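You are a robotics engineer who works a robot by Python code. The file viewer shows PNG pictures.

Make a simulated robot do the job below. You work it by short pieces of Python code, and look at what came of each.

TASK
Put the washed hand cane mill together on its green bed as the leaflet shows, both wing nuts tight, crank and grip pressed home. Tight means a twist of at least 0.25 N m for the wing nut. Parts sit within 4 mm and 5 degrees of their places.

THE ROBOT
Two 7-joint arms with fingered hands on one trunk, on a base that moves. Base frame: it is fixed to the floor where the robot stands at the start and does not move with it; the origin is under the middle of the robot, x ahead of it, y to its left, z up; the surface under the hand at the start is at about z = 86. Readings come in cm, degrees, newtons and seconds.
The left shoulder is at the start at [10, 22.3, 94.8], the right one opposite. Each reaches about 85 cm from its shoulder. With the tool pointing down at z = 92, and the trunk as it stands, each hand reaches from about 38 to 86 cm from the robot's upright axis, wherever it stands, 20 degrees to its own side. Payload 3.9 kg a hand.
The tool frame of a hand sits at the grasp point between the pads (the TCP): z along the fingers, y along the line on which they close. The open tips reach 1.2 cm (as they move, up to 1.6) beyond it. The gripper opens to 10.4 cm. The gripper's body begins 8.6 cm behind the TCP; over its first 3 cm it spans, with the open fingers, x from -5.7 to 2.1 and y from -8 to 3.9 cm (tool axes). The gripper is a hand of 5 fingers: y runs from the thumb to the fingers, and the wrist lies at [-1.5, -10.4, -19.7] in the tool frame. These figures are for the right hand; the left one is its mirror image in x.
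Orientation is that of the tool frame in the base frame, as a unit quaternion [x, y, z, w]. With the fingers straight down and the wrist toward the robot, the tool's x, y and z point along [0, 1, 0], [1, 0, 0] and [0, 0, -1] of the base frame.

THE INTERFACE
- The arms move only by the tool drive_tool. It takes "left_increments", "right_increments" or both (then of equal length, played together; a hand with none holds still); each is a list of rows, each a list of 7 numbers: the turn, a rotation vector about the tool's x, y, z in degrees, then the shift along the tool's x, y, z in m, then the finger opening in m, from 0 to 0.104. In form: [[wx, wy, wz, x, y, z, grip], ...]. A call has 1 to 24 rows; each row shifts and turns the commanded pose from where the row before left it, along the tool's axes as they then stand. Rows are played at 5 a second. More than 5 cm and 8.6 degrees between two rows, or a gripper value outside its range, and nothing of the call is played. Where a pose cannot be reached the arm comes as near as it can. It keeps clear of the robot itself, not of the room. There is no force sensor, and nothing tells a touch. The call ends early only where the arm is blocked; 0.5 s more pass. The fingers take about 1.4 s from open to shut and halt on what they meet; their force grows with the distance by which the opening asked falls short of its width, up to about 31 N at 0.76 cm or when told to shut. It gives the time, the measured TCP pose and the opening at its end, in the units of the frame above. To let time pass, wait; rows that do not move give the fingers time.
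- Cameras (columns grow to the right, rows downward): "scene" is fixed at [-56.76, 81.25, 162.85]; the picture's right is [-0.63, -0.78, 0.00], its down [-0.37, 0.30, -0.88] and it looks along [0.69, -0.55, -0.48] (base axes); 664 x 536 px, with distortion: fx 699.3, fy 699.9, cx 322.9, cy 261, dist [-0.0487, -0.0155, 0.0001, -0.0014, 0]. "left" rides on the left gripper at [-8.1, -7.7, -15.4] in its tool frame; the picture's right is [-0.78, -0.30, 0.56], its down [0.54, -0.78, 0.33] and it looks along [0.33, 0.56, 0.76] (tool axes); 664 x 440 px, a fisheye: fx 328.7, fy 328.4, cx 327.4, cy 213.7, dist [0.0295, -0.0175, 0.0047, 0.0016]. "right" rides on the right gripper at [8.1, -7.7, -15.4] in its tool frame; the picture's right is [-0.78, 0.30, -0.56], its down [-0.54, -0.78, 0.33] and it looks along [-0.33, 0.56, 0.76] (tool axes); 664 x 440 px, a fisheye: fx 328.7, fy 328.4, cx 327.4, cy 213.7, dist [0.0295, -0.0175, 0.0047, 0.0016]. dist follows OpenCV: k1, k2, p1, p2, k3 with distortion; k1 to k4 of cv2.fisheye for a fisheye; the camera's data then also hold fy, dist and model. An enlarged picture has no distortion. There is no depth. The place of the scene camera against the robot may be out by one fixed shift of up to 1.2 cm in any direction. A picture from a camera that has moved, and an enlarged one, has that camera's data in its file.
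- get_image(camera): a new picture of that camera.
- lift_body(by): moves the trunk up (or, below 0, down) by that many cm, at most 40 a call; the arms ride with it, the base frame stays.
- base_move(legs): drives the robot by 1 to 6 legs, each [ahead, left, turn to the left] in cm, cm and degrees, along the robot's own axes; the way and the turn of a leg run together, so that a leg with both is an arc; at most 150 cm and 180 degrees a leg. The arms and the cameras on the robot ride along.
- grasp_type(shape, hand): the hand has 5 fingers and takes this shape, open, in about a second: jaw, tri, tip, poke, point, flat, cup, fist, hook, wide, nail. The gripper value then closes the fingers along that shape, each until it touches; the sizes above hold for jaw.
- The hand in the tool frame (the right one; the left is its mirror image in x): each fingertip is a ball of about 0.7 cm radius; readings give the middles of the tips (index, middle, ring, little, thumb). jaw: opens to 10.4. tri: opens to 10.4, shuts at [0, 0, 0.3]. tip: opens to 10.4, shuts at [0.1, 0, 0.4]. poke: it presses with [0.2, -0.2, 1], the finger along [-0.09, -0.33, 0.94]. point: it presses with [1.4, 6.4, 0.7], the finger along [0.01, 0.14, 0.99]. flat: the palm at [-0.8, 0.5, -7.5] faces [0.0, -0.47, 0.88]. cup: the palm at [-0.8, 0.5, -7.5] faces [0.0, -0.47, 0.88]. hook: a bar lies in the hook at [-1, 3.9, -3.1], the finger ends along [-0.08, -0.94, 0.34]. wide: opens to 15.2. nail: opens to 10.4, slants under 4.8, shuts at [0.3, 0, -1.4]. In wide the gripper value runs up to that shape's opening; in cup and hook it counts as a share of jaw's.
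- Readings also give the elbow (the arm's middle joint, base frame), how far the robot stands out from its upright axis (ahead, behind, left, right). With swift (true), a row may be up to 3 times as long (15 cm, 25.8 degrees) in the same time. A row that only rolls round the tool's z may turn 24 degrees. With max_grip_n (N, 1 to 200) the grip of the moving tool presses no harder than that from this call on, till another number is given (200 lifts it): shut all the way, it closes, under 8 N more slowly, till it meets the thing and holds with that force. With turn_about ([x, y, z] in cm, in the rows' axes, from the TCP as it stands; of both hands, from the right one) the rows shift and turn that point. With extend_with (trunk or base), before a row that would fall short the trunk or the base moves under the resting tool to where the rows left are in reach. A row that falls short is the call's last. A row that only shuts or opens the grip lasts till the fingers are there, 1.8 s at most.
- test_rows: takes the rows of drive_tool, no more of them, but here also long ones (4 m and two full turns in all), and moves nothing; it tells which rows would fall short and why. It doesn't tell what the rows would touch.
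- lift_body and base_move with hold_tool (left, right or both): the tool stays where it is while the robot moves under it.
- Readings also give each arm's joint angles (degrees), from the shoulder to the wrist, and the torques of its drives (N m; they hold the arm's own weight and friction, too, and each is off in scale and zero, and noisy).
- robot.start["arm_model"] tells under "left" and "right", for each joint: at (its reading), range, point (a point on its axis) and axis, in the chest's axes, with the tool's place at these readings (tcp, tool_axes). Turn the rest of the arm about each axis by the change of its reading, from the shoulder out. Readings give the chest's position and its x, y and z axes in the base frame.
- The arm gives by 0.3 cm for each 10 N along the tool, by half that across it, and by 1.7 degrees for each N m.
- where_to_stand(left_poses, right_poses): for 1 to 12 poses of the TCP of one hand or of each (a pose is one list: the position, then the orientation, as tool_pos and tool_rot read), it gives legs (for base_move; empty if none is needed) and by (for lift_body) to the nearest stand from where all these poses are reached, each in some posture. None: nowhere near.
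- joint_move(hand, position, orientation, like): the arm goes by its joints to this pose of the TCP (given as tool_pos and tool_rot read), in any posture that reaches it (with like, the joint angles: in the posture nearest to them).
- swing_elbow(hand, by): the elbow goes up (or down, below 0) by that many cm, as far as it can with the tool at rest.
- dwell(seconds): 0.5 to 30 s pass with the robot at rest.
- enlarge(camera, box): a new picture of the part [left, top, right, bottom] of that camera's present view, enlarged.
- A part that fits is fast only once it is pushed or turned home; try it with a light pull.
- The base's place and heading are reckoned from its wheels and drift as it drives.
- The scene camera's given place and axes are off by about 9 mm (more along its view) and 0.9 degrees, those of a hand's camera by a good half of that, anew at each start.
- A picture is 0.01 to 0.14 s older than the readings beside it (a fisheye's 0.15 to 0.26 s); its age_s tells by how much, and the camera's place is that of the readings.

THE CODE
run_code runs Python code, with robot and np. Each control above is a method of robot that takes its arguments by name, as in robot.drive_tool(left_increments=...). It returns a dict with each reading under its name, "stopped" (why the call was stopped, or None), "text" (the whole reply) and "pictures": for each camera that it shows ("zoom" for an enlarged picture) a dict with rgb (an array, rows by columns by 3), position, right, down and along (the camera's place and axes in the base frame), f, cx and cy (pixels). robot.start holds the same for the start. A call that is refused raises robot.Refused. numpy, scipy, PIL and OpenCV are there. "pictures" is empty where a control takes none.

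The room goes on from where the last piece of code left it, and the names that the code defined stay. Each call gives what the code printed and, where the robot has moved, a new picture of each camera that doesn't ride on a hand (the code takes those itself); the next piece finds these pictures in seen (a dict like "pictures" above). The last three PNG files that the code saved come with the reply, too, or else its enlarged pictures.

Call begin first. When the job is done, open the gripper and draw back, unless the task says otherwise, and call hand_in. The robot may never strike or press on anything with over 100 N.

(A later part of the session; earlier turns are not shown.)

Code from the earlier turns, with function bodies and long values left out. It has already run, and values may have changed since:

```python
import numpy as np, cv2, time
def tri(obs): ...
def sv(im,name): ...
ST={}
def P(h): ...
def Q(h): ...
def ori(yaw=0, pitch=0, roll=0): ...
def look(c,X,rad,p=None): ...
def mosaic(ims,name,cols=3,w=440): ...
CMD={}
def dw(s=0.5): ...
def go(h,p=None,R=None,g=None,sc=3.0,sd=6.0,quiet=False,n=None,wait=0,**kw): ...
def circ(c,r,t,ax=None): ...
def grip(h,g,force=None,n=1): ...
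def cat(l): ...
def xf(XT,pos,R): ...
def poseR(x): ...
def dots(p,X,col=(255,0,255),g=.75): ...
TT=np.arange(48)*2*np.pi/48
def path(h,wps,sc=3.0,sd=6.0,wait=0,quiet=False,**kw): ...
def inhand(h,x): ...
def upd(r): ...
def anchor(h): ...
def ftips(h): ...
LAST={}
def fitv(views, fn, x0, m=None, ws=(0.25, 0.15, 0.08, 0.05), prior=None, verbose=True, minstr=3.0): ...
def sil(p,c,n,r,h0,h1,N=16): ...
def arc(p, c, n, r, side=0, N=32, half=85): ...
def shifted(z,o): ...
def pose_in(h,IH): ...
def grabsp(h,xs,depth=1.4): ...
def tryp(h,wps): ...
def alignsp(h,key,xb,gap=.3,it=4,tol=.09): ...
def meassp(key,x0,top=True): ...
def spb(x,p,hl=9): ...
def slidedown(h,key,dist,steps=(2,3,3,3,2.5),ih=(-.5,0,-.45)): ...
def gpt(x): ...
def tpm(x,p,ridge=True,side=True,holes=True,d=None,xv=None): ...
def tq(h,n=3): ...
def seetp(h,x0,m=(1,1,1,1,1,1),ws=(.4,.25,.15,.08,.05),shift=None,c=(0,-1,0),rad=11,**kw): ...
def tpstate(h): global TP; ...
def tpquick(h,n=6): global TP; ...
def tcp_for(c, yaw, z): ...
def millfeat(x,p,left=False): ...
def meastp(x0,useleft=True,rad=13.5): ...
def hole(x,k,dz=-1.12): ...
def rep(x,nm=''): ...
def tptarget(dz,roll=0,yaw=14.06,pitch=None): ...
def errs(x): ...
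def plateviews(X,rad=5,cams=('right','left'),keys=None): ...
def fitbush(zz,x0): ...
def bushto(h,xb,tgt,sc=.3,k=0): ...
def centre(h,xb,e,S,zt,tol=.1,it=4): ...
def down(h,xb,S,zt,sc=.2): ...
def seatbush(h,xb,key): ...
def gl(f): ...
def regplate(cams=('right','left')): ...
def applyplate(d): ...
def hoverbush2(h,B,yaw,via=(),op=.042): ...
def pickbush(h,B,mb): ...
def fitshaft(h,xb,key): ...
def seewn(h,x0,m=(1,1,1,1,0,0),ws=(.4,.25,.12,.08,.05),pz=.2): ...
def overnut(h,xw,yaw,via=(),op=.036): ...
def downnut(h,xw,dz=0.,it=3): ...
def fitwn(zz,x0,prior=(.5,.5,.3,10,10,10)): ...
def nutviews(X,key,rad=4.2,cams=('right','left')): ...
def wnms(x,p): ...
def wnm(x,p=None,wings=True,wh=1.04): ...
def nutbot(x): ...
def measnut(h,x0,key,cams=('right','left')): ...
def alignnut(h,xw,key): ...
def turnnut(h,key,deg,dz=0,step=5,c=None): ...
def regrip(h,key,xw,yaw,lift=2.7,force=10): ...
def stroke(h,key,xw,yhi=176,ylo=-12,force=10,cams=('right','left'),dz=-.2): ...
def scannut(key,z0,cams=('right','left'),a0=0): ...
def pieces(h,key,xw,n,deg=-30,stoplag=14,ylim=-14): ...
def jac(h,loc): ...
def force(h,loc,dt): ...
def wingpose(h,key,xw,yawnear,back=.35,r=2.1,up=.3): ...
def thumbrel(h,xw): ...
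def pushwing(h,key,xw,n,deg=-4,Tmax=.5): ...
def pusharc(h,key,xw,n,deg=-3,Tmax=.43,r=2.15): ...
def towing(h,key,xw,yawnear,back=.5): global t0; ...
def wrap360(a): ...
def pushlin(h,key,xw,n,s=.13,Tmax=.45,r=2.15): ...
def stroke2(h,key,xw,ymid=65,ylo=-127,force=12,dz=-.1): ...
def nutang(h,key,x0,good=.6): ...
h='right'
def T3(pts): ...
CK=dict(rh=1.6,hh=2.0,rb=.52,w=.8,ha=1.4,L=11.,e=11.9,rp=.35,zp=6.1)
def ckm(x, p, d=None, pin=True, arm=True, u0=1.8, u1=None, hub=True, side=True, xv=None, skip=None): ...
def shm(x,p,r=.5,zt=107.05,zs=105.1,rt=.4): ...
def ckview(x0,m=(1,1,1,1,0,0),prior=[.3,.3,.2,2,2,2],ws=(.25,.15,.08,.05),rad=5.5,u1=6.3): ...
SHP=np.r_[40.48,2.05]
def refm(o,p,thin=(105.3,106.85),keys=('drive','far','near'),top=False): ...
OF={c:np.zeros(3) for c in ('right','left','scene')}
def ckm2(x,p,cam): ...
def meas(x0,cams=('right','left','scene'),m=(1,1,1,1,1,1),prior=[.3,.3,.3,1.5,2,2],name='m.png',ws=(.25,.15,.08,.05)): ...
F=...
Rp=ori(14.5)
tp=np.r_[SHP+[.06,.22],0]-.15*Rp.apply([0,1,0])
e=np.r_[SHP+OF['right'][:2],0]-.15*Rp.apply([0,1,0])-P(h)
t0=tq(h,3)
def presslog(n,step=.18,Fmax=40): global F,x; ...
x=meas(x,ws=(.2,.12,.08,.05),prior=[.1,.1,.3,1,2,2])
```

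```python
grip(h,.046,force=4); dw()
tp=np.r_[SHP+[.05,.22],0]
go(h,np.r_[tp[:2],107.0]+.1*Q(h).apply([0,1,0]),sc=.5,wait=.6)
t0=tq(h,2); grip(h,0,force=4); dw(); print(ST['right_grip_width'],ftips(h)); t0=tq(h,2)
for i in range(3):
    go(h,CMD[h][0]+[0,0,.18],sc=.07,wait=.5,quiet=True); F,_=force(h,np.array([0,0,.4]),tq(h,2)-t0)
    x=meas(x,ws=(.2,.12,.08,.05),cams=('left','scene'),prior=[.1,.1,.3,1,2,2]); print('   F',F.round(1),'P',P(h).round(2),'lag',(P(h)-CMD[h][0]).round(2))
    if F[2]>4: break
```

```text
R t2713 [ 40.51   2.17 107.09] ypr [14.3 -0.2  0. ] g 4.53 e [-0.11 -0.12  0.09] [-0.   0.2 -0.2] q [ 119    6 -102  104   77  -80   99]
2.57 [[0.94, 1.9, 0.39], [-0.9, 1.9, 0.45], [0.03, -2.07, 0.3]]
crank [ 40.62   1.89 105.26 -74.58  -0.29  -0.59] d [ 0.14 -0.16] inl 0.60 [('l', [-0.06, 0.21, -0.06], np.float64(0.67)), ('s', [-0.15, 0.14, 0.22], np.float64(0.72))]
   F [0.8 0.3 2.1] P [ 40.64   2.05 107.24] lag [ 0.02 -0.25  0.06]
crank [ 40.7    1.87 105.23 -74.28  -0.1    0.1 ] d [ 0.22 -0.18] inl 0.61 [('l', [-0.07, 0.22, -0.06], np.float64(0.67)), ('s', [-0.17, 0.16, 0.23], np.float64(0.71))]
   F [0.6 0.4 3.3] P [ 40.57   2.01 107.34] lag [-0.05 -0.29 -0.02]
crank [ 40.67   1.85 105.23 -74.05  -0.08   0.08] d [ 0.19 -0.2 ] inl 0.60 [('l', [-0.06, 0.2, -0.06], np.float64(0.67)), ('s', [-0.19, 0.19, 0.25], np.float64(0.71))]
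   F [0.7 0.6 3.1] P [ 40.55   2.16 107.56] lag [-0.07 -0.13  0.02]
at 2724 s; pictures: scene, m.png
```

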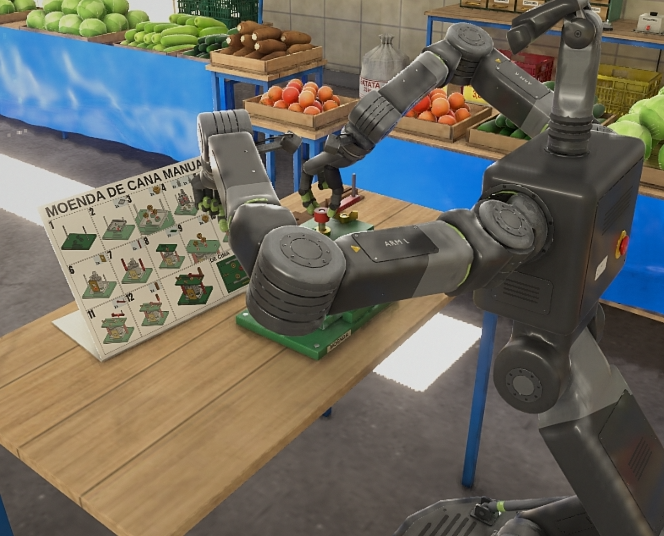

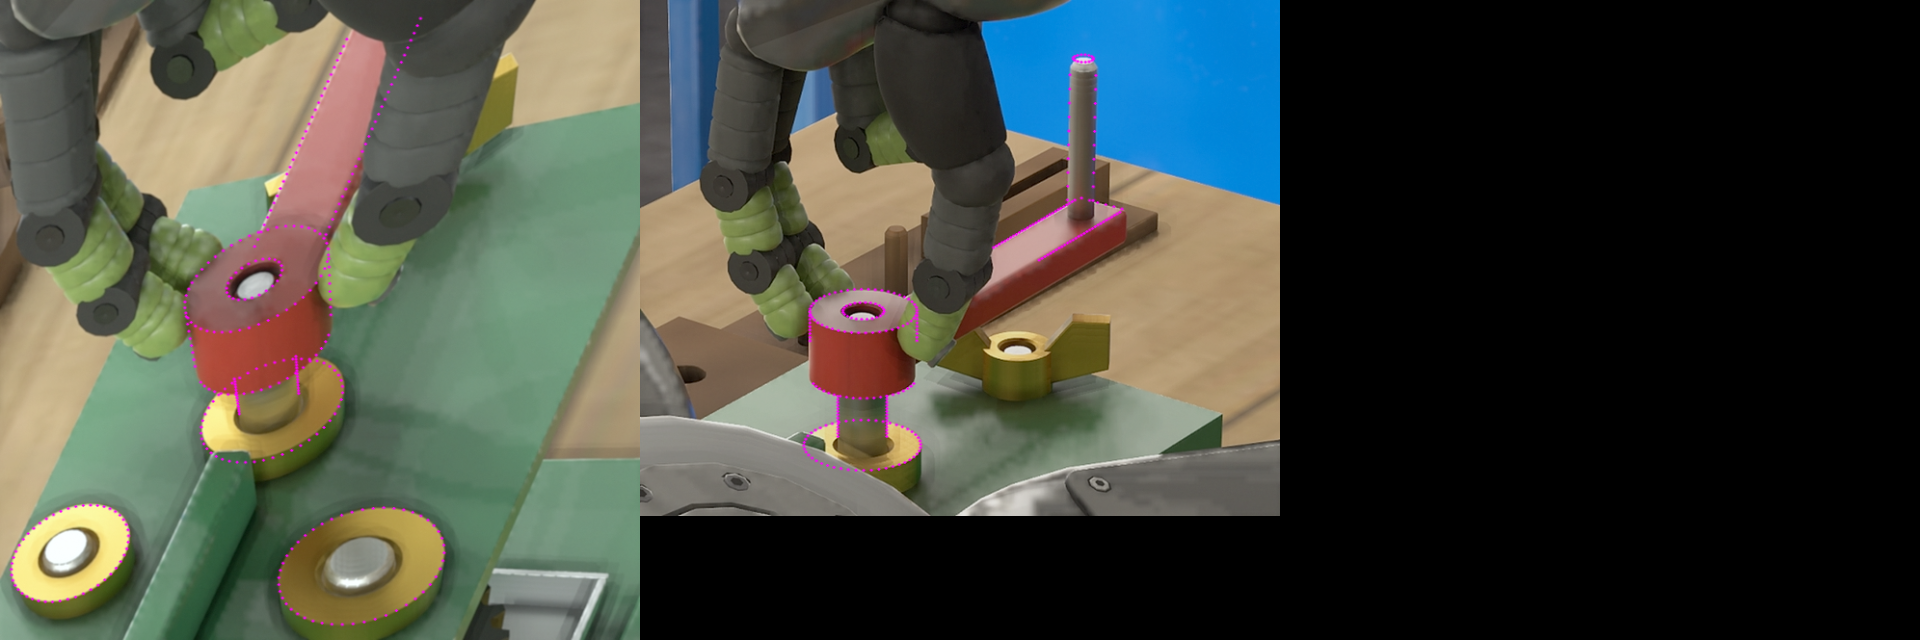

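```python
grip(h,.046,force=6); dw()
go(h,CMD[h][0]+[0,0,8],sc=1,wait=.6)
x=meas(x,ws=(.2,.12,.08,.05),prior=[.1,.1,.3,1,2,2],name='a.png'); XCK=x.copy()
path(h,[(np.r_[44,-18,117],ori(25)),(np.r_[45,-34,108],ori(40))],sc=3,sd=5,wait=.6); dw()
GRV=[look('right',np.r_[39,-32,89],5)]
go(h,np.r_[41,-42,99],ori(70),sc=2.5,wait=.6); dw(); GRV.append(look('right',np.r_[39,-32,89],5))
go(h,np.r_[48,-37,97],ori(20),sc=2.5,wait=.6); dw(); GRV.append(look('right',np.r_[39,-32,89],5))
GRV=[z for z in GRV if z is not None]
mosaic([z['rgb'] for z in GRV],'m.png',3,640)
```

```text
R t2729 [ 40.82   2.31 115.5 ] ypr [14.3 -0.2  0. ] g 4.56 e [ 0.2   0.01 -0.04] [-0.   0.2 -0.2] q [125   8 -95  97  86 -84  90]
crank [ 40.55   1.99 105.27 -74.21  -0.37   0.27] d [ 0.07 -0.06] inl 0.62 [('r', [0.08, 0.13, -0.08], np.float64(0.49)), ('l', [-0.08, 0.2, -0.06], np.float64(0.7)), ('s', [-0.2, 0.2, 0.25], np.float64(0.72))]
R t2734 [ 45.23 -34.08 108.17] ypr [39.7 -0.1 -0. ] g 4.58 e [ 0.23 -0.08  0.17] [-0.1  0.  -0.3] q [114  82 -94 126  90 -67  21]
R t2737 [ 40.83 -41.99  99.01] ypr [70.   0.2  0. ] g 4.58 e [-0.17  0.01  0.01] [ 0.2 -0.  -0. ] q [ 106   98 -102  121  111  -62  -38]
R t2741 [ 48.01 -37.06  96.99] ypr [20.  -0.1  0.2] g 4.58 e [ 0.01 -0.06 -0.01] [ 0.1  0.2 -0. ] q [  98   83 -102  127   61  -57   47]
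at 2741 s; pictures: scene, a.png, m.png
```

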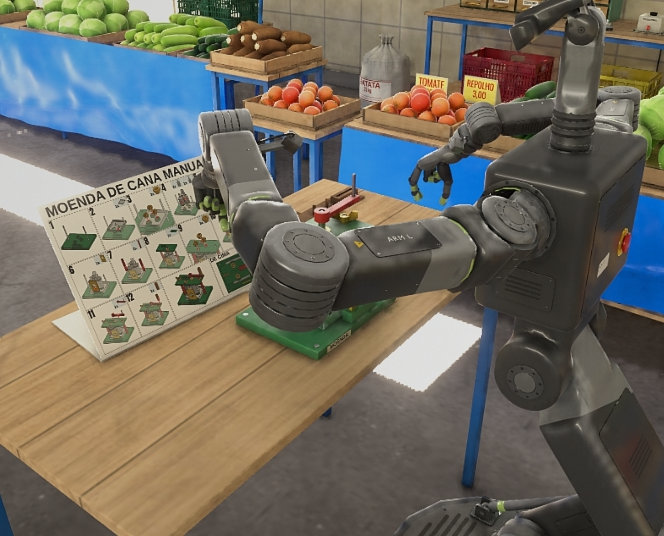

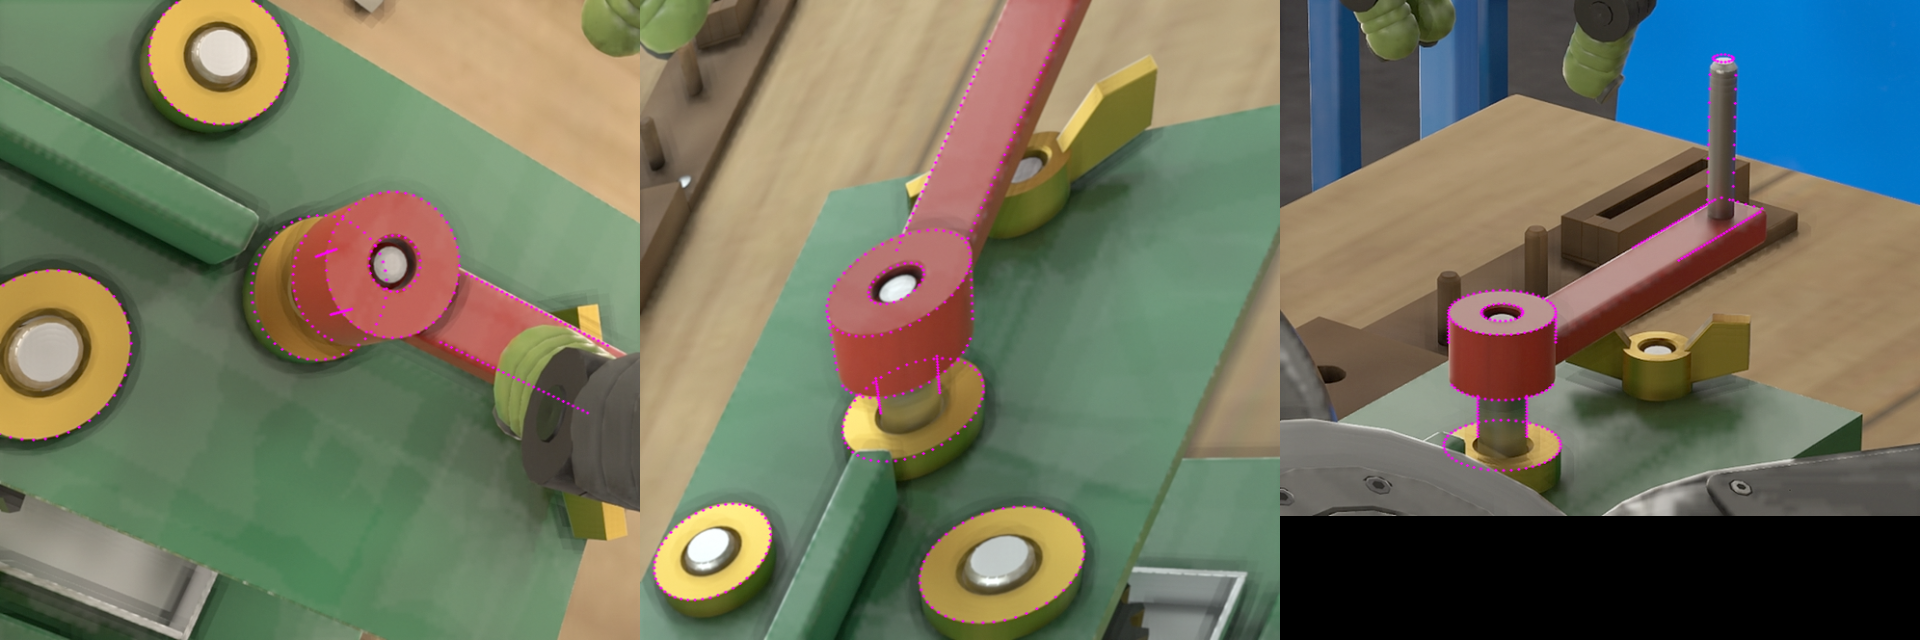

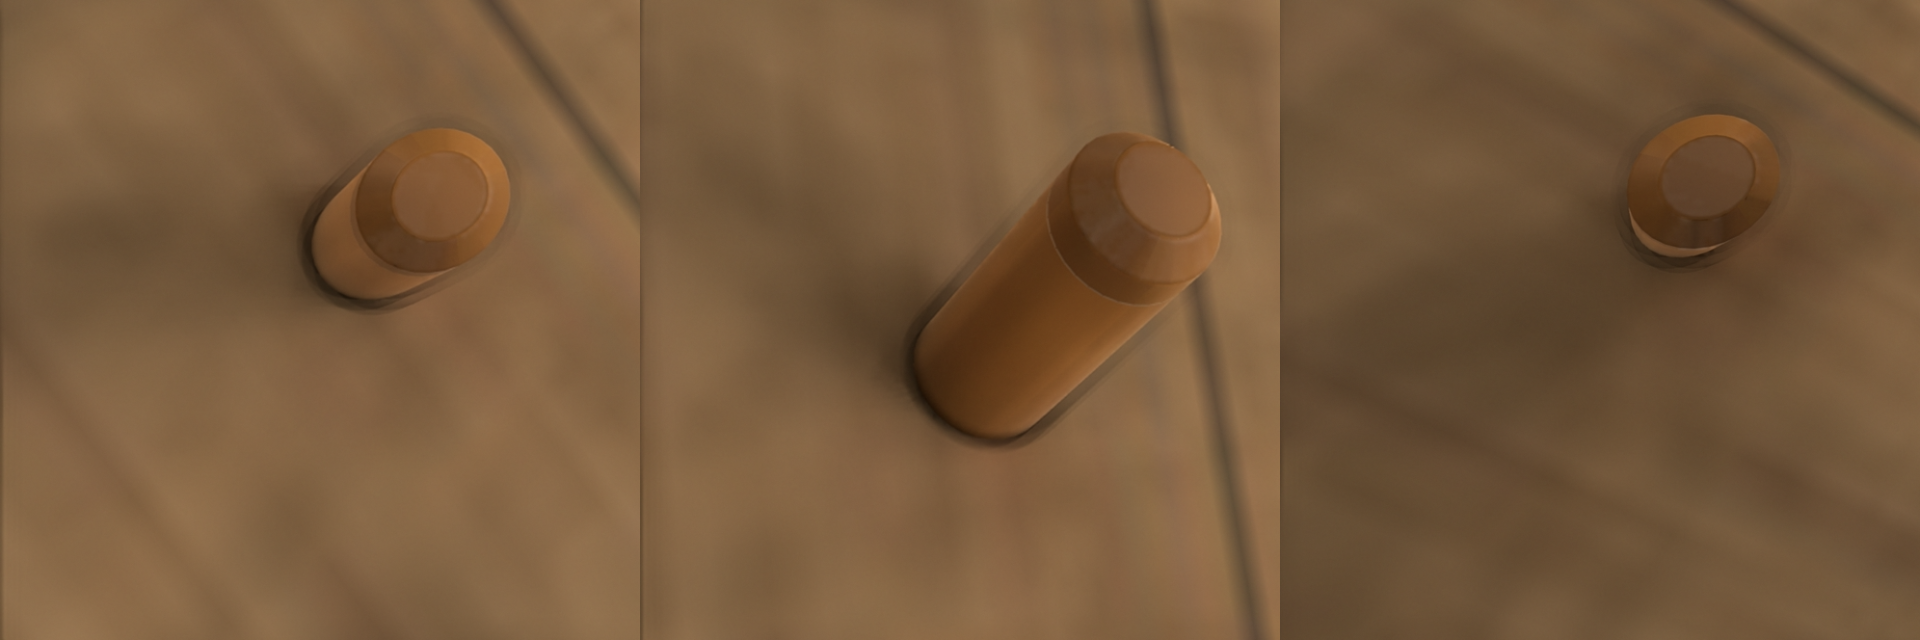

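```python
s=664/640
t=tri([(GRV[0],np.array([440,194])*s),(GRV[1],np.array([1164-640,188])*s),(GRV[2],np.array([1708-1280,176])*s)]); print(t)
GP=dict(r=1.15,H=t[0][2]-86,rt=.7,hc=.5)
def gpm(x,p,d=None,top=True,h0=.1,h1=None,bot=True):
    d=dict(GP,**(d or {})); R=poseR(x); n=R.apply([0,0,1]); L=[sil(p,x[:3],n,d['r'],h0,h1 or d['H']-d['hc']-.1,24)]
    if bot: L.append(arc(p,x[:3],n,d['r'],-1,24,80))
    if top: L.append(xf(cat([circ([0,0,d['H']],d['rt'],TT[::2]),circ([0,0,d['H']-d['hc']],d['r'],TT[::2])]),x[:3],R))
    return cat(L)
ks=['r','H','rt','hc']
y=fitv(GRV,lambda y,p:gpm(np.r_[y[:2],86,0,0,0],p,dict(zip(ks,y[2:]))),np.r_[t[0][:2],[GP[k] for k in ks]],ws=(.3,.2,.1,.06),prior=[.3,.3,.2,.3,.2,.2])
GP.update(zip(ks,y[2:])); xg=np.r_[y[:2],86,0,0,0]
outs=[]
for z in GRV:
    xx=fitv([z],gpm,xg,(1,1,1,0,0,0),ws=(.2,.1,.06),prior=[.2,.2,.1,1,1,1]); outs.append(dots(z,gpm(xx,z)[0]))
mosaic(outs,'m.png',3,640)
```

```text
(array([ 40.03, -31.1 ,  93.25]), [0.045, 0.053, 0.01])
fit [40.05, -31.09, 1.31, 7.23, 0.77, 0.9] inl 0.65 med 0.009
fit [40.05, -31.09, 85.96, 0.0, 0.0, 0.0] inl 0.87 med 0.006
fit [40.15, -31.02, 85.9, 0.0, 0.0, 0.0] inl 0.68 med 0.017
fit [40.05, -31.08, 86.0, 0.0, 0.0, 0.0] inl 0.85 med 0.005
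at 2741 s; pictures: m.png
```

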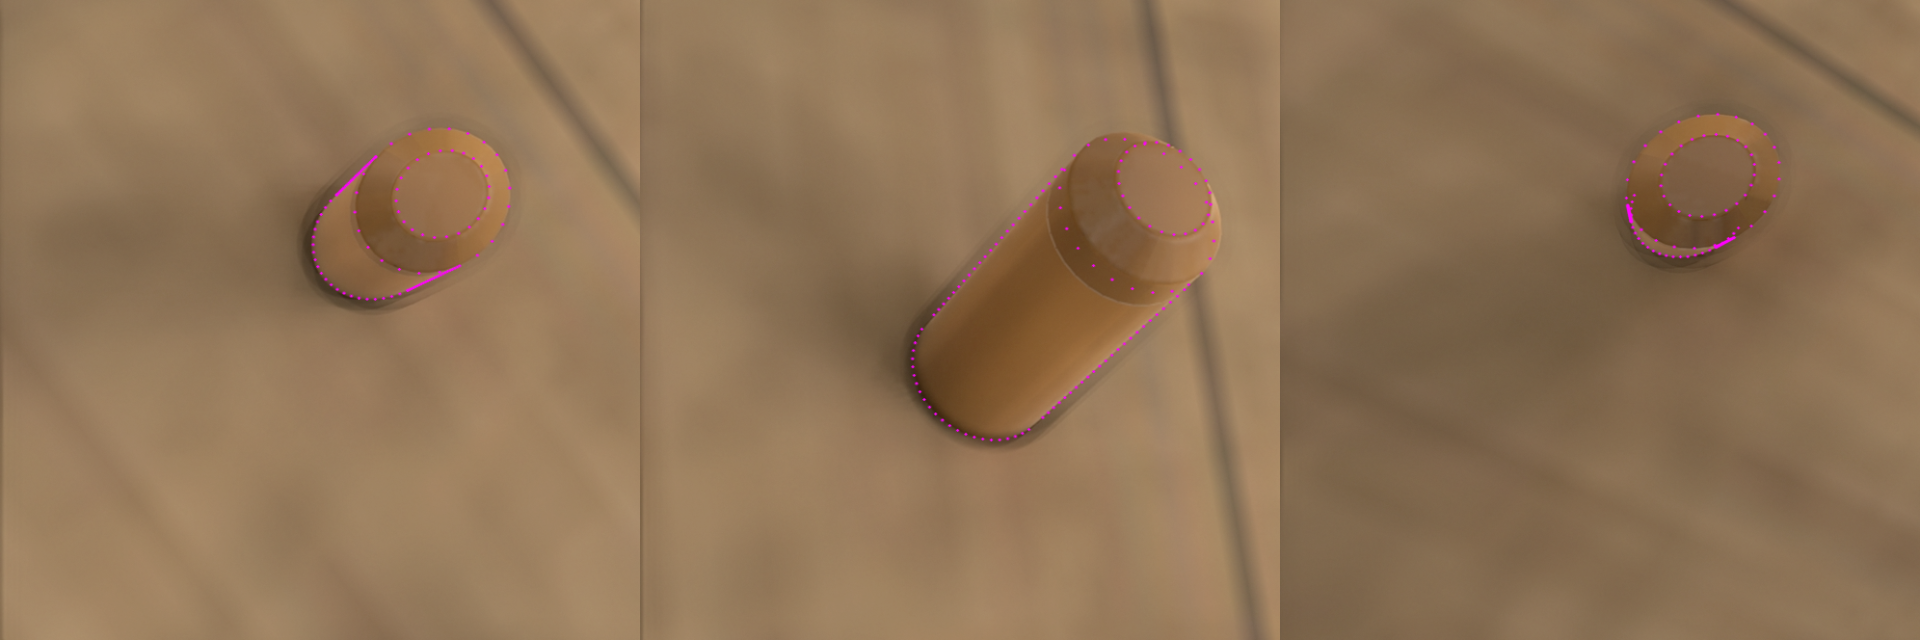

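```python
GP.update(r=1.3,H=7.2,rt=.78,hc=.52); Rg=ori(25); grip(h,.046,force=4)
tp=xg[:3]-.12*Rg.apply([0,1,0])
go(h,np.r_[45,-35,98.5],ori(22),sc=2,quiet=True); go(h,np.r_[tp[:2],97],Rg,sc=1.5,wait=.6)
def gview(x0,m=(1,1,1,0,0,0),prior=[.3,.3,.15,1,2,2],ws=(.25,.15,.08,.05)):
    z=look('right',x0[:3]+[0,0,4],5.2); x=fitv([z],gpm,x0,m,ws=ws,prior=prior,verbose=False); LAST['g']=dots(z,gpm(x,z)[0]); print('grip',x.round(2),'inl %.2f'%fitv.inl,'ih',inhand(h,x)[0].round(2)); return x
x=gview(xg); e=inhand(h,x)[0]-[0,.12,0]
go(h,CMD[h][0]+Q(h).apply([e[0],e[1],0])*.8+[0,0,-3],sc=.7,wait=.6); x=gview(x); e=inhand(h,x)[0]-[0,.12,0]
go(h,CMD[h][0]+Q(h).apply([e[0],e[1],0])*.7+[0,0,-2.65],sc=.6,wait=.6); x=gview(x); sv(LAST['g'],'m.png')
```

```text
R t2744 [ 40.03 -31.19  97.11] ypr [24.9  0.2 -0. ] g 4.58 e [ 0.09 -0.05  0.11] [ 0.  -0.2 -0.1] q [  95   81 -100  144   53  -64   60]
grip [ 40.04 -31.09  85.85   0.     0.     0.  ] inl 0.82 ih [ 0.09  0.01 11.26]
R t2746 [ 39.72 -31.08  94.06] ypr [24.9  0.2 -0. ] g 4.58 e [-0.11  0.03  0.06] [ 0.  -0.2 -0.1] q [  90   80 -103  143   45  -62   64]
grip [ 40.03 -31.13  85.87   0.     0.     0.  ] inl 0.68 ih [-0.17  0.24  8.19]
R t2748 [ 39.96 -31.22  91.37] ypr [24.9  0.2 -0. ] g 4.58 e [ 0.01 -0.04  0.02] [ 0.  -0.2 -0.1] q [  86   79 -105  142   38  -59   67]
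grip [ 40.12 -31.27  85.96   0.     0.     0.  ] inl 0.82 ih [-0.11  0.1   5.41]
at 2748 s; pictures: scene, m.png
```

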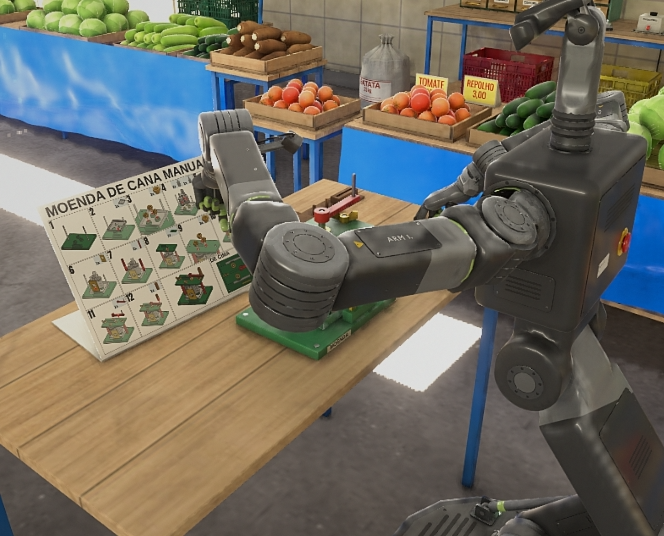

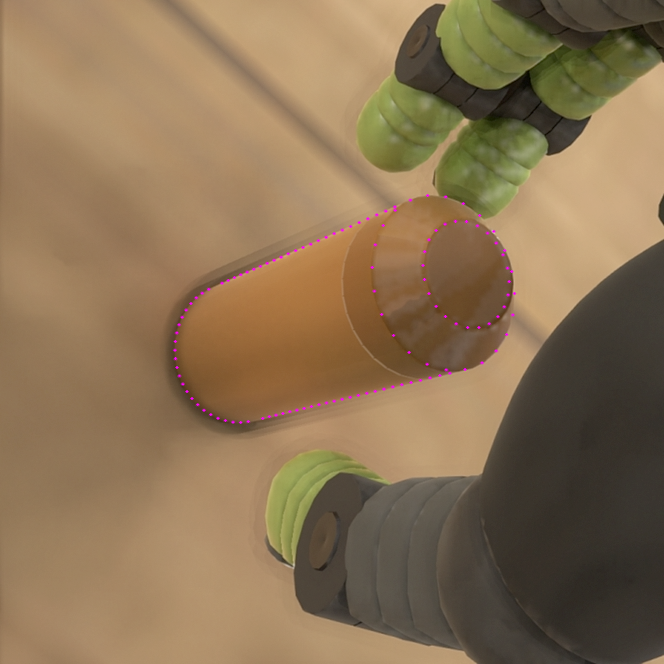

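```python
go(h,CMD[h][0]+Q(h).apply([-.08,0,0]),sc=.1,wait=.5,quiet=True)
grip(h,0,force=4); dw(); print(ST['right_grip_width'],ftips(h))
grip(h,0,force=9); dw(); print(ST['right_grip_width'],ftips(h))
x=gview(x,m=(1,1,1,0,1,1),prior=[.3,.3,.1,1,3,3])
go(h,CMD[h][0]+[0,0,2],sc=.4,wait=.6); x=gview(x+[0,0,2,0,0,0],m=(1,1,1,0,1,1),prior=[.3,.3,.2,1,3,3]); sv(LAST['g'],'m.png')
```

```text
1.76 [[0.83, 1.54, 0.47], [-0.89, 1.62, 0.37], [-0.08, -1.92, 0.29]]
1.82 [[0.93, 1.53, 0.42], [-0.86, 1.5, 0.38], [-0.02, -1.89, 0.28]]
grip [ 39.97 -31.38  85.92   0.    -1.13  -1.37] inl 0.74 ih [-0.2   0.03  5.46]
R t2755 [ 39.95 -31.29  93.47] ypr [24.9  0.2 -0. ] g 1.72 e [-0.04 -0.04  0.12] [ 0.  -0.2 -0.1] q [  88   80 -103  142   44  -61   64]
grip [ 40.13 -31.48  87.86   0.    -0.68  -1.6 ] inl 0.73 ih [-0.24  0.06  5.61]
at 2755 s; pictures: scene, m.png
```

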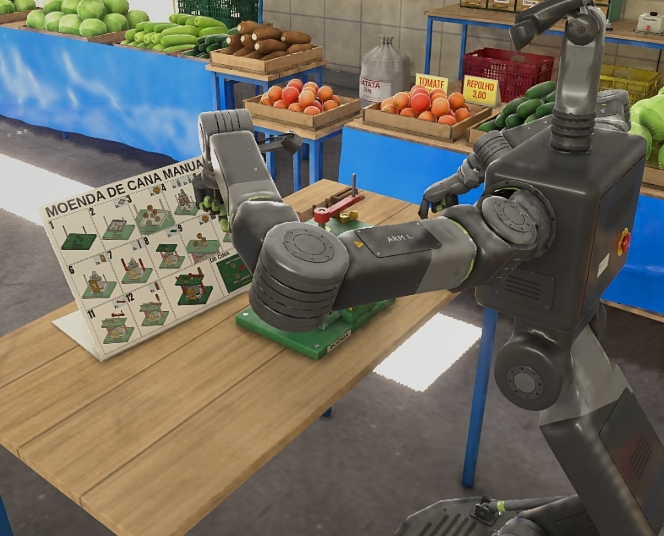

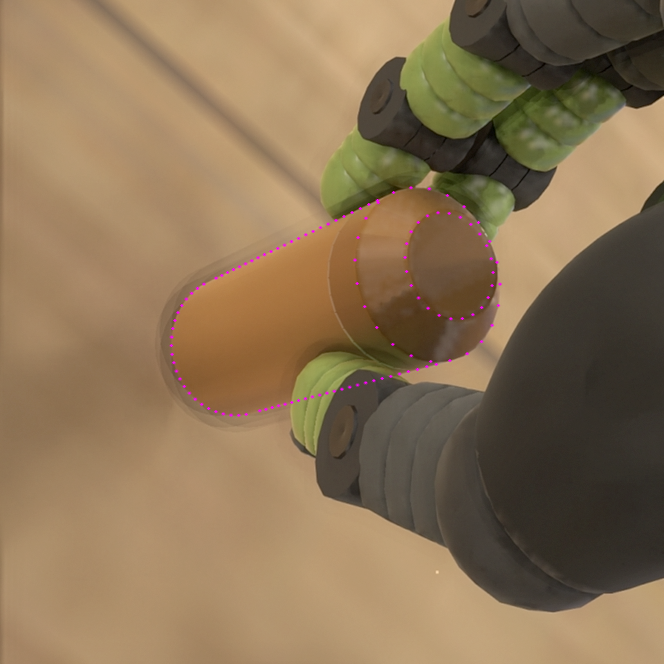

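```python
IH=inhand(h,x); PIN=XCK[:3]+poseR(XCK).apply([11.15,0,6.0]); print(PIN)
anchor('left')
wl=[(np.r_[38,23,117],ori(-35)),(np.r_[43,15,117],ori(-68))]; print(tryp('left',wl)); path('left',wl,sc=2,sd=5,wait=.5)
wps=[(np.r_[42,-30,108],ori(25)),(np.r_[44,-22,119.8],ori(25)),(np.r_[PIN[:2],119.8],ori(25))]; print(tryp(h,wps)); path(h,wps,sc=2.5,wait=.7); dw()
x=pose_in(h,IH); print(x)
zs=[look(c,PIN+[0,0,1.5],8) for c in ('right','left','scene')]
mosaic([dots(z,np.vstack([gpm(x,z)[0],ckm(XCK,z)[0]])) for z in zs if z is not None],'m.png',3,640)
```

```text
[ 43.55  -8.71 111.34]
L t2757 [ 35.87  25.29 111.99] ypr [-22.   -0.    0.2] g 3.01 e [-0.05 -0.03 -0.06] [ 0.2 -0.   0. ] q [ 122   75 -102  109  104  -67   -1]
every row is in reach
L t2761 [ 43.12  14.92 116.83] ypr [-67.8   0.1  -0.1] g 3.01 e [ 0.12 -0.08 -0.17] [-0.1  0.1  0.2] q [113  48 -91  82 128 -79 -44]
every row is in reach
R t2767 [ 43.82  -8.62 119.74] ypr [24.9 -0.   0. ] g 1.65 e [ 0.27  0.09 -0.06] [ 0.   0.  -0.1] q [119  29 -83 108  84 -88  69]
[ 43.98  -8.81 114.13   0.    -0.52  -1.64]
at 2768 s; pictures: scene, m.png
```

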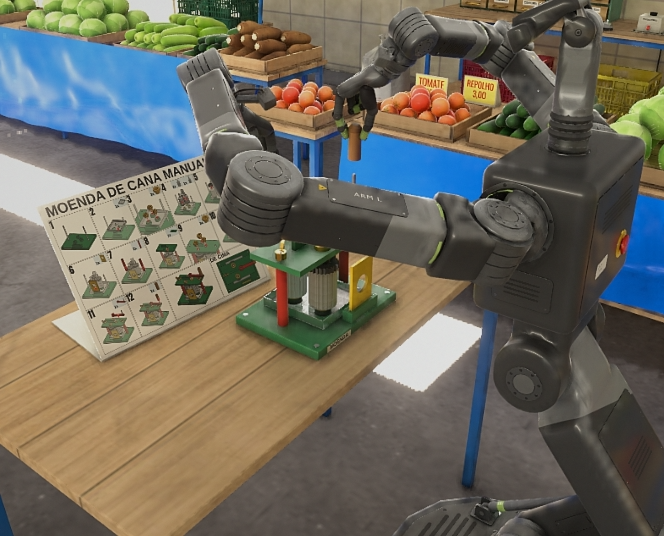

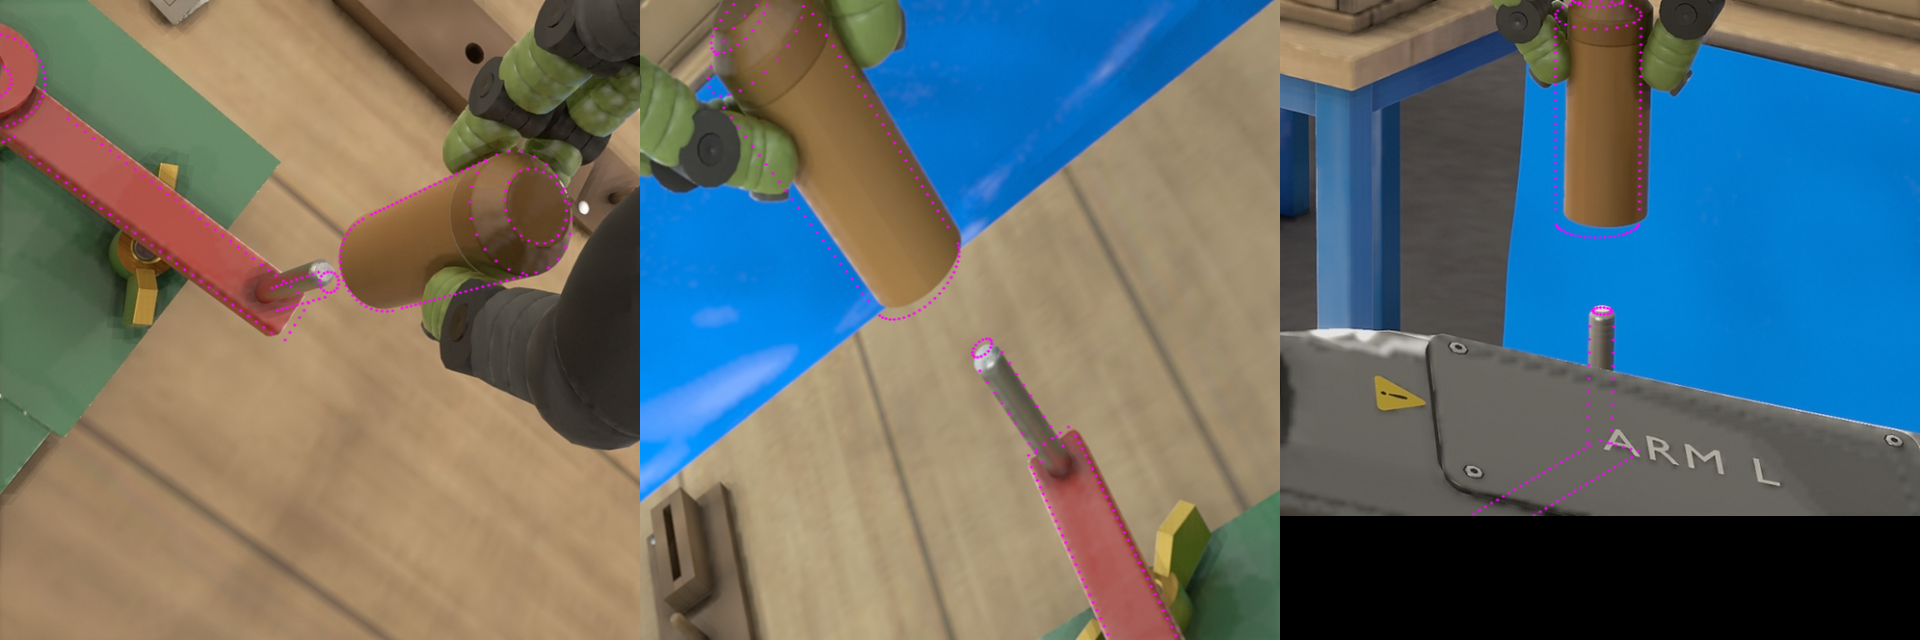

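```python
go('left',np.r_[42,16,113],ori(-62),sc=1.5,wait=.5); print(ST['left_elbow'])
upd(robot.swing_elbow(hand='left',by=-7)); print(ST['left_elbow']); dw()
XCK0=np.r_[SHP,105.28,-74.2,-.2,0]; CK.update(L=11.15,e=12.3,zp=5.9,rp=.39)
PB=XCK0[:3]+poseR(XCK0).apply([CK['L'],0,CK['ha']]); PIN=XCK0[:3]+poseR(XCK0).apply([CK['L'],0,CK['zp']])
def pinm(o,p,h1=4.6,top=True,arm=True):
    R=poseR(XCK0); n=R.apply([0,0,1]); L=[]
    if h1>.6: L.append(sil(p,PB+o,n,CK['rp'],.25,h1,22))
    if top: L.append(xf(circ([0,0,0],.28,TT[::3]),PIN+o,R))
    if arm: L.append(ckm(XCK0+np.r_[o,0,0,0],p,pin=False,hub=False,u0=5))
    return cat(L)
OG={c:np.zeros(3) for c in ('right','left','scene')}; OG['right']=np.r_[0,.3,0]
def gmeas(x0,cams=('right','left','scene'),m=(1,1,1,0,1,1),prior=[.3,.3,.3,1,2,2],ws=(.3,.15,.08,.05),name='m.png',wo=(.3,.15,.08,.05)):
    V=[]; zb=x0[2]
    for c in cams:
        z=look(c,np.r_[PIN[:2],(106+zb+7.2)/2],max(6.5,(zb+7.2-105)/2+.7))
        if z is None: continue
        hid={'right':2.6,'left':1.1,'scene':.45}[c]; kw=dict(h1=min(4.6,zb-hid-PB[2]),top=zb-hid-.3>PIN[2])
        o=fitv([z],lambda o,p:pinm(o,p,**kw),OG[c],ws=wo,prior=[.15,.15,.15],verbose=False); OG[c]=o; q=shifted(z,o); q.update(cam=c,kw=kw,inl=round(float(fitv.inl),2)); V.append(q)
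    fn=lambda x,p:gpm(x,p,h1=4.2 if p['cam']!='right' else None)
    x=fitv(V,fn,x0,m,ws=ws,prior=prior,verbose=False); LAST['V']=V
    n=poseR(XCK0).apply([0,0,1]); d=x[:3]-(PB+n*(min(x[2],PIN[2])-PB[2]))
    print('grip',x.round(2),'d',d[:2].round(2),'above arm %.2f'%(x[2]-PB[2]),'inl %.2f'%fitv.inl,[(q['cam'][0],OG[q['cam']].round(2).tolist(),q['inl']) for q in V]); gmeas.d=d[:2]
    mosaic([dots(q,np.vstack([fn(x,q)[0],pinm(np.zeros(3),q,**q['kw'])[0]])) for q in V],name,3,640); return x
x=gmeas(x+[-.2,-.2,0,0,0,0],ws=(.5,.3,.15,.08,.05),wo=(.45,.3,.15,.08,.05)); x=gmeas(x)
```

```text
L t2770 [ 42.01  15.91 113.1 ] ypr [-62.    0.1  -0. ] g 3.01 e [ 0.01 -0.09  0.1 ] [-0.1 -0.   0. ] q [111  53 -93  90 124 -73 -38]
[ 10.91  36.08 125.76]
[ 13.37  35.42 119.09]
grip [ 43.71  -8.87 114.23   0.     0.12   0.01] d [ 0.2  -0.21] above arm 7.91 inl 0.64 [('r', [0.13, 0.28, 0.1], 0.65), ('l', [0.08, 0.02, -0.01], 0.82), ('s', [0.07, -0.07, 0.19], 0.94)]
grip [ 43.71  -8.87 114.23   0.    -0.    -0.03] d [ 0.2  -0.21] above arm 7.91 inl 0.67 [('r', [0.11, 0.28, 0.15], 0.66), ('l', [0.09, 0.0, -0.02], 0.81), ('s', [0.08, -0.07, 0.18], 0.94)]
at 2772 s; pictures: scene, m.png
```

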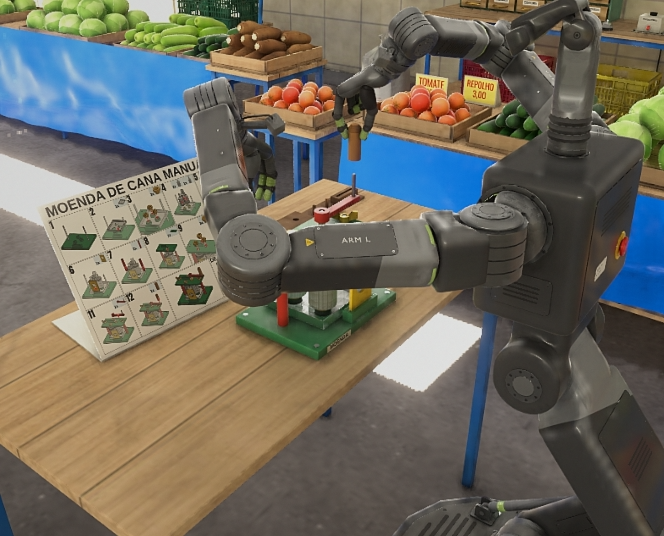

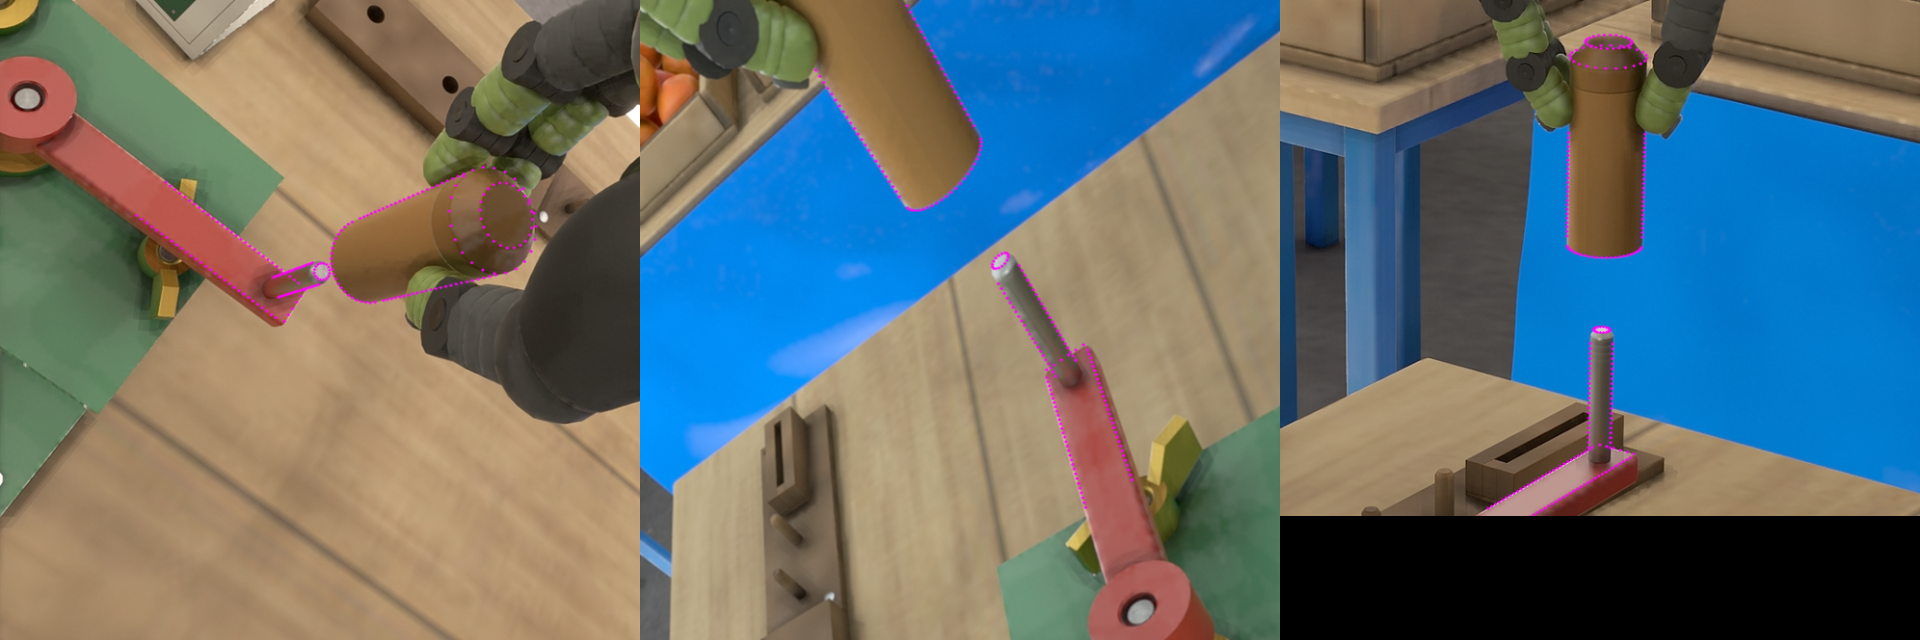

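```python
dz=PIN[2]+.45-x[2]; go(h,CMD[h][0]+np.r_[-gmeas.d,dz],sc=.5,wait=.7,quiet=True); x=gmeas(x+np.r_[-gmeas.d,dz,0,0,0])
for i in range(3):
    dz=PIN[2]+.15-x[2]; d=-gmeas.d*.75; go(h,CMD[h][0]+np.r_[d,dz*.8],sc=.1,wait=.6,quiet=True); x=gmeas(x+np.r_[d,dz*.8,0,0,0],ws=(.2,.12,.08,.05))
    if np.linalg.norm(gmeas.d)<.1: break
t0=tq(h,2)
```

```text
grip [ 43.29  -8.6  111.77   0.     0.05   0.06] d [-0.22  0.06] above arm 5.45 inl 0.71 [('r', [0.06, 0.19, 0.22], 0.72), ('l', [0.09, 0.0, -0.02], 0.78), ('s', [0.07, -0.06, 0.17], 0.92)]
grip [ 43.35  -8.65 111.43   0.    -0.21  -0.23] d [-0.16  0.01] above arm 5.11 inl 0.66 [('r', [-0.08, 0.12, 0.32], 0.74), ('l', [0.1, -0.01, -0.04], 0.83), ('s', [0.07, -0.06, 0.17], 0.88)]
grip [ 43.58  -8.8  111.31   0.     0.02   0.16] d [ 0.07 -0.14] above arm 4.99 inl 0.65 [('r', [-0.07, 0.23, 0.43], 0.8), ('l', [0.11, -0.03, -0.04], 0.85), ('s', [0.07, -0.06, 0.18], 0.89)]
grip [ 43.57  -8.62 111.3    0.    -1.28  -0.34] d [0.06 0.04] above arm 4.98 inl 0.59 [('r', [-0.08, 0.2, 0.48], 0.75), ('l', [0.11, -0.03, -0.04], 0.84), ('s', [0.07, -0.06, 0.18], 0.9)]
at 2779 s; pictures: scene, m.png
```

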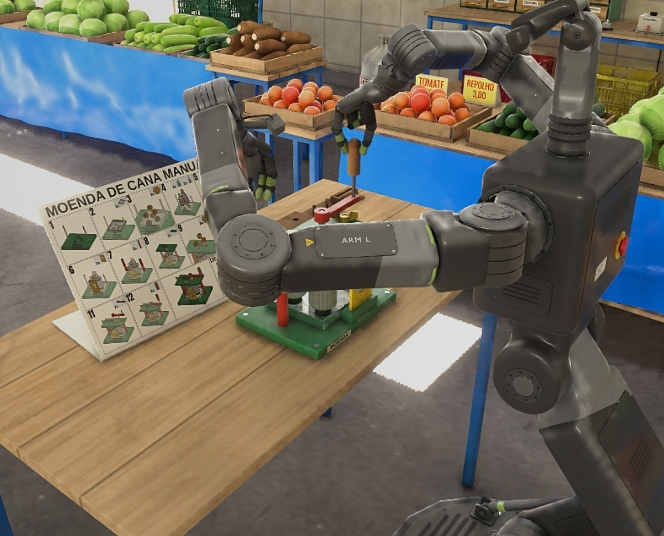

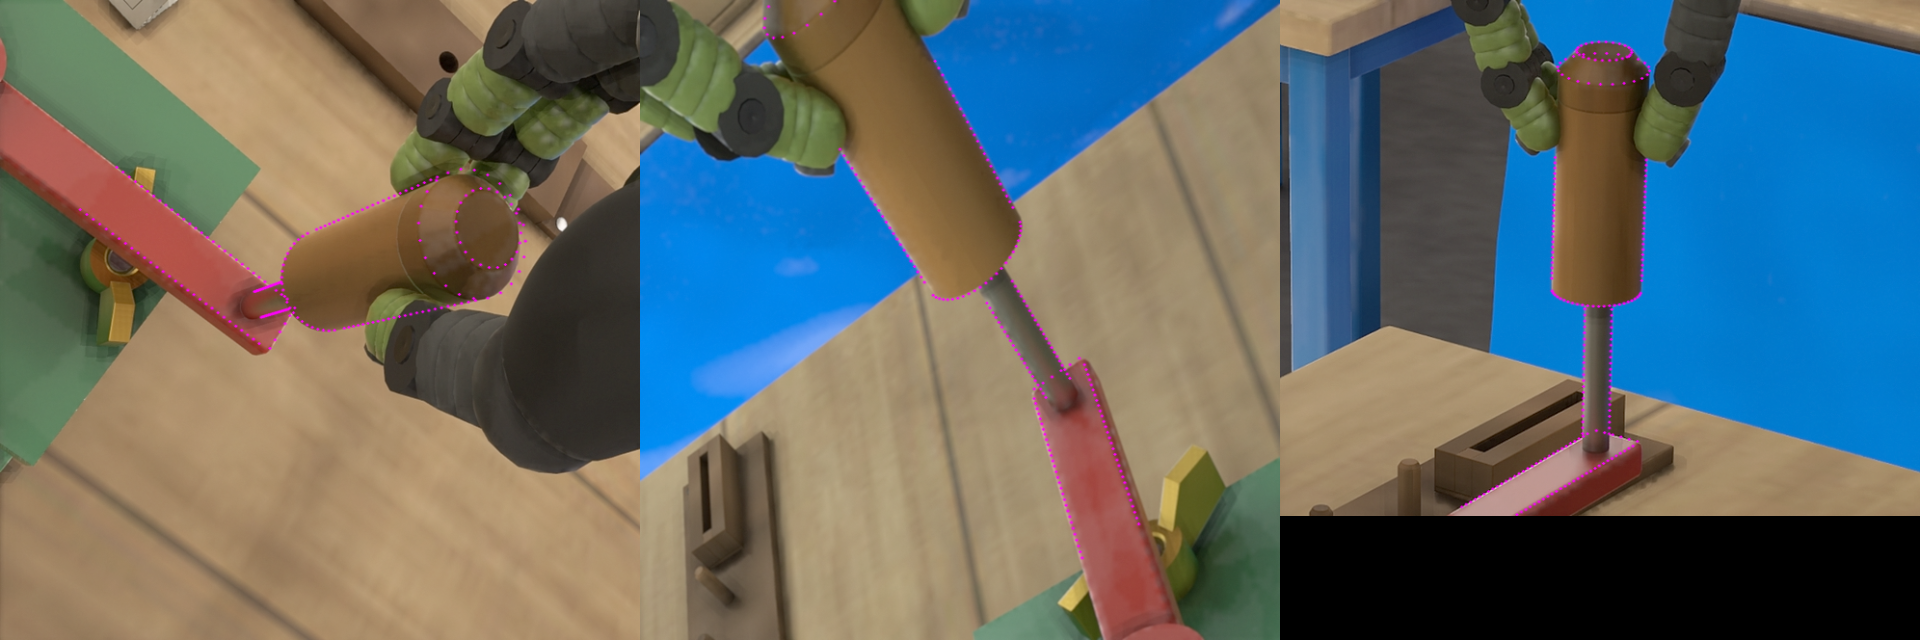

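```python
def gstep(dz,k=.6):
    global x,F
    top=x[:3]+poseR(x).apply([0,0,5]); d=np.clip((PIN[:2]-top[:2])*k,-.12,.12)
    go(h,CMD[h][0]+np.r_[d,dz],sc=.12,wait=.5,quiet=True); x=gmeas(x+np.r_[0,0,dz*.8,0,0,0],ws=(.25,.12,.08,.05))
    F,_=force(h,np.array([0,0,.4]),tq(h,1)-t0); print('   F',F.round(1),'ih',inhand(h,x)[0].round(2),ST['right_grip_width'])
for i in range(4):
    gstep(-.22)
    if F[2]<-2.5 or np.abs(x[4:]).max()>3: break
```

```text
grip [ 43.63  -8.63 111.17   0.    -1.04  -0.3 ] d [0.12 0.03] above arm 4.86 inl 0.59 [('r', [-0.06, 0.21, 0.57], 0.8), ('l', [0.11, -0.03, -0.04], 0.88), ('s', [0.06, -0.06, 0.19], 0.89)]
   F [ 0.2  0.3 -0.2] ih [-0.2  -0.02  5.57] 1.58
grip [ 43.57  -8.64 111.07   0.    -0.55   0.13] d [0.06 0.02] above arm 4.75 inl 0.65 [('r', [-0.01, 0.22, 0.58], 0.8), ('l', [0.11, -0.04, -0.06], 0.86), ('s', [0.06, -0.06, 0.19], 0.89)]
   F [-0.4  0.3  0.2] ih [ 0.08 -0.18  5.57] 1.58
grip [ 43.51  -8.62 110.67   0.     0.06   0.57] d [-0.    0.04] above arm 4.35 inl 0.64 [('r', [-0.11, 0.29, 0.57], 0.72), ('l', [0.13, -0.07, -0.06], 0.85), ('s', [0.06, -0.06, 0.2], 0.85)]
   F [-0.3  0.5  0.2] ih [-0.1  -0.24  5.54] 1.55
grip [ 43.48  -8.63 110.44   0.    -0.35   0.75] d [-0.03  0.03] above arm 4.12 inl 0.63 [('r', [-0.17, 0.18, 0.62], 0.7), ('l', [0.11, -0.06, -0.05], 0.79), ('s', [0.05, -0.05, 0.18], 0.85)]
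   F [-0.   0.3  0.1] ih [-0.   -0.06  5.44] 1.56
at 2786 s; pictures: scene, m.png
```

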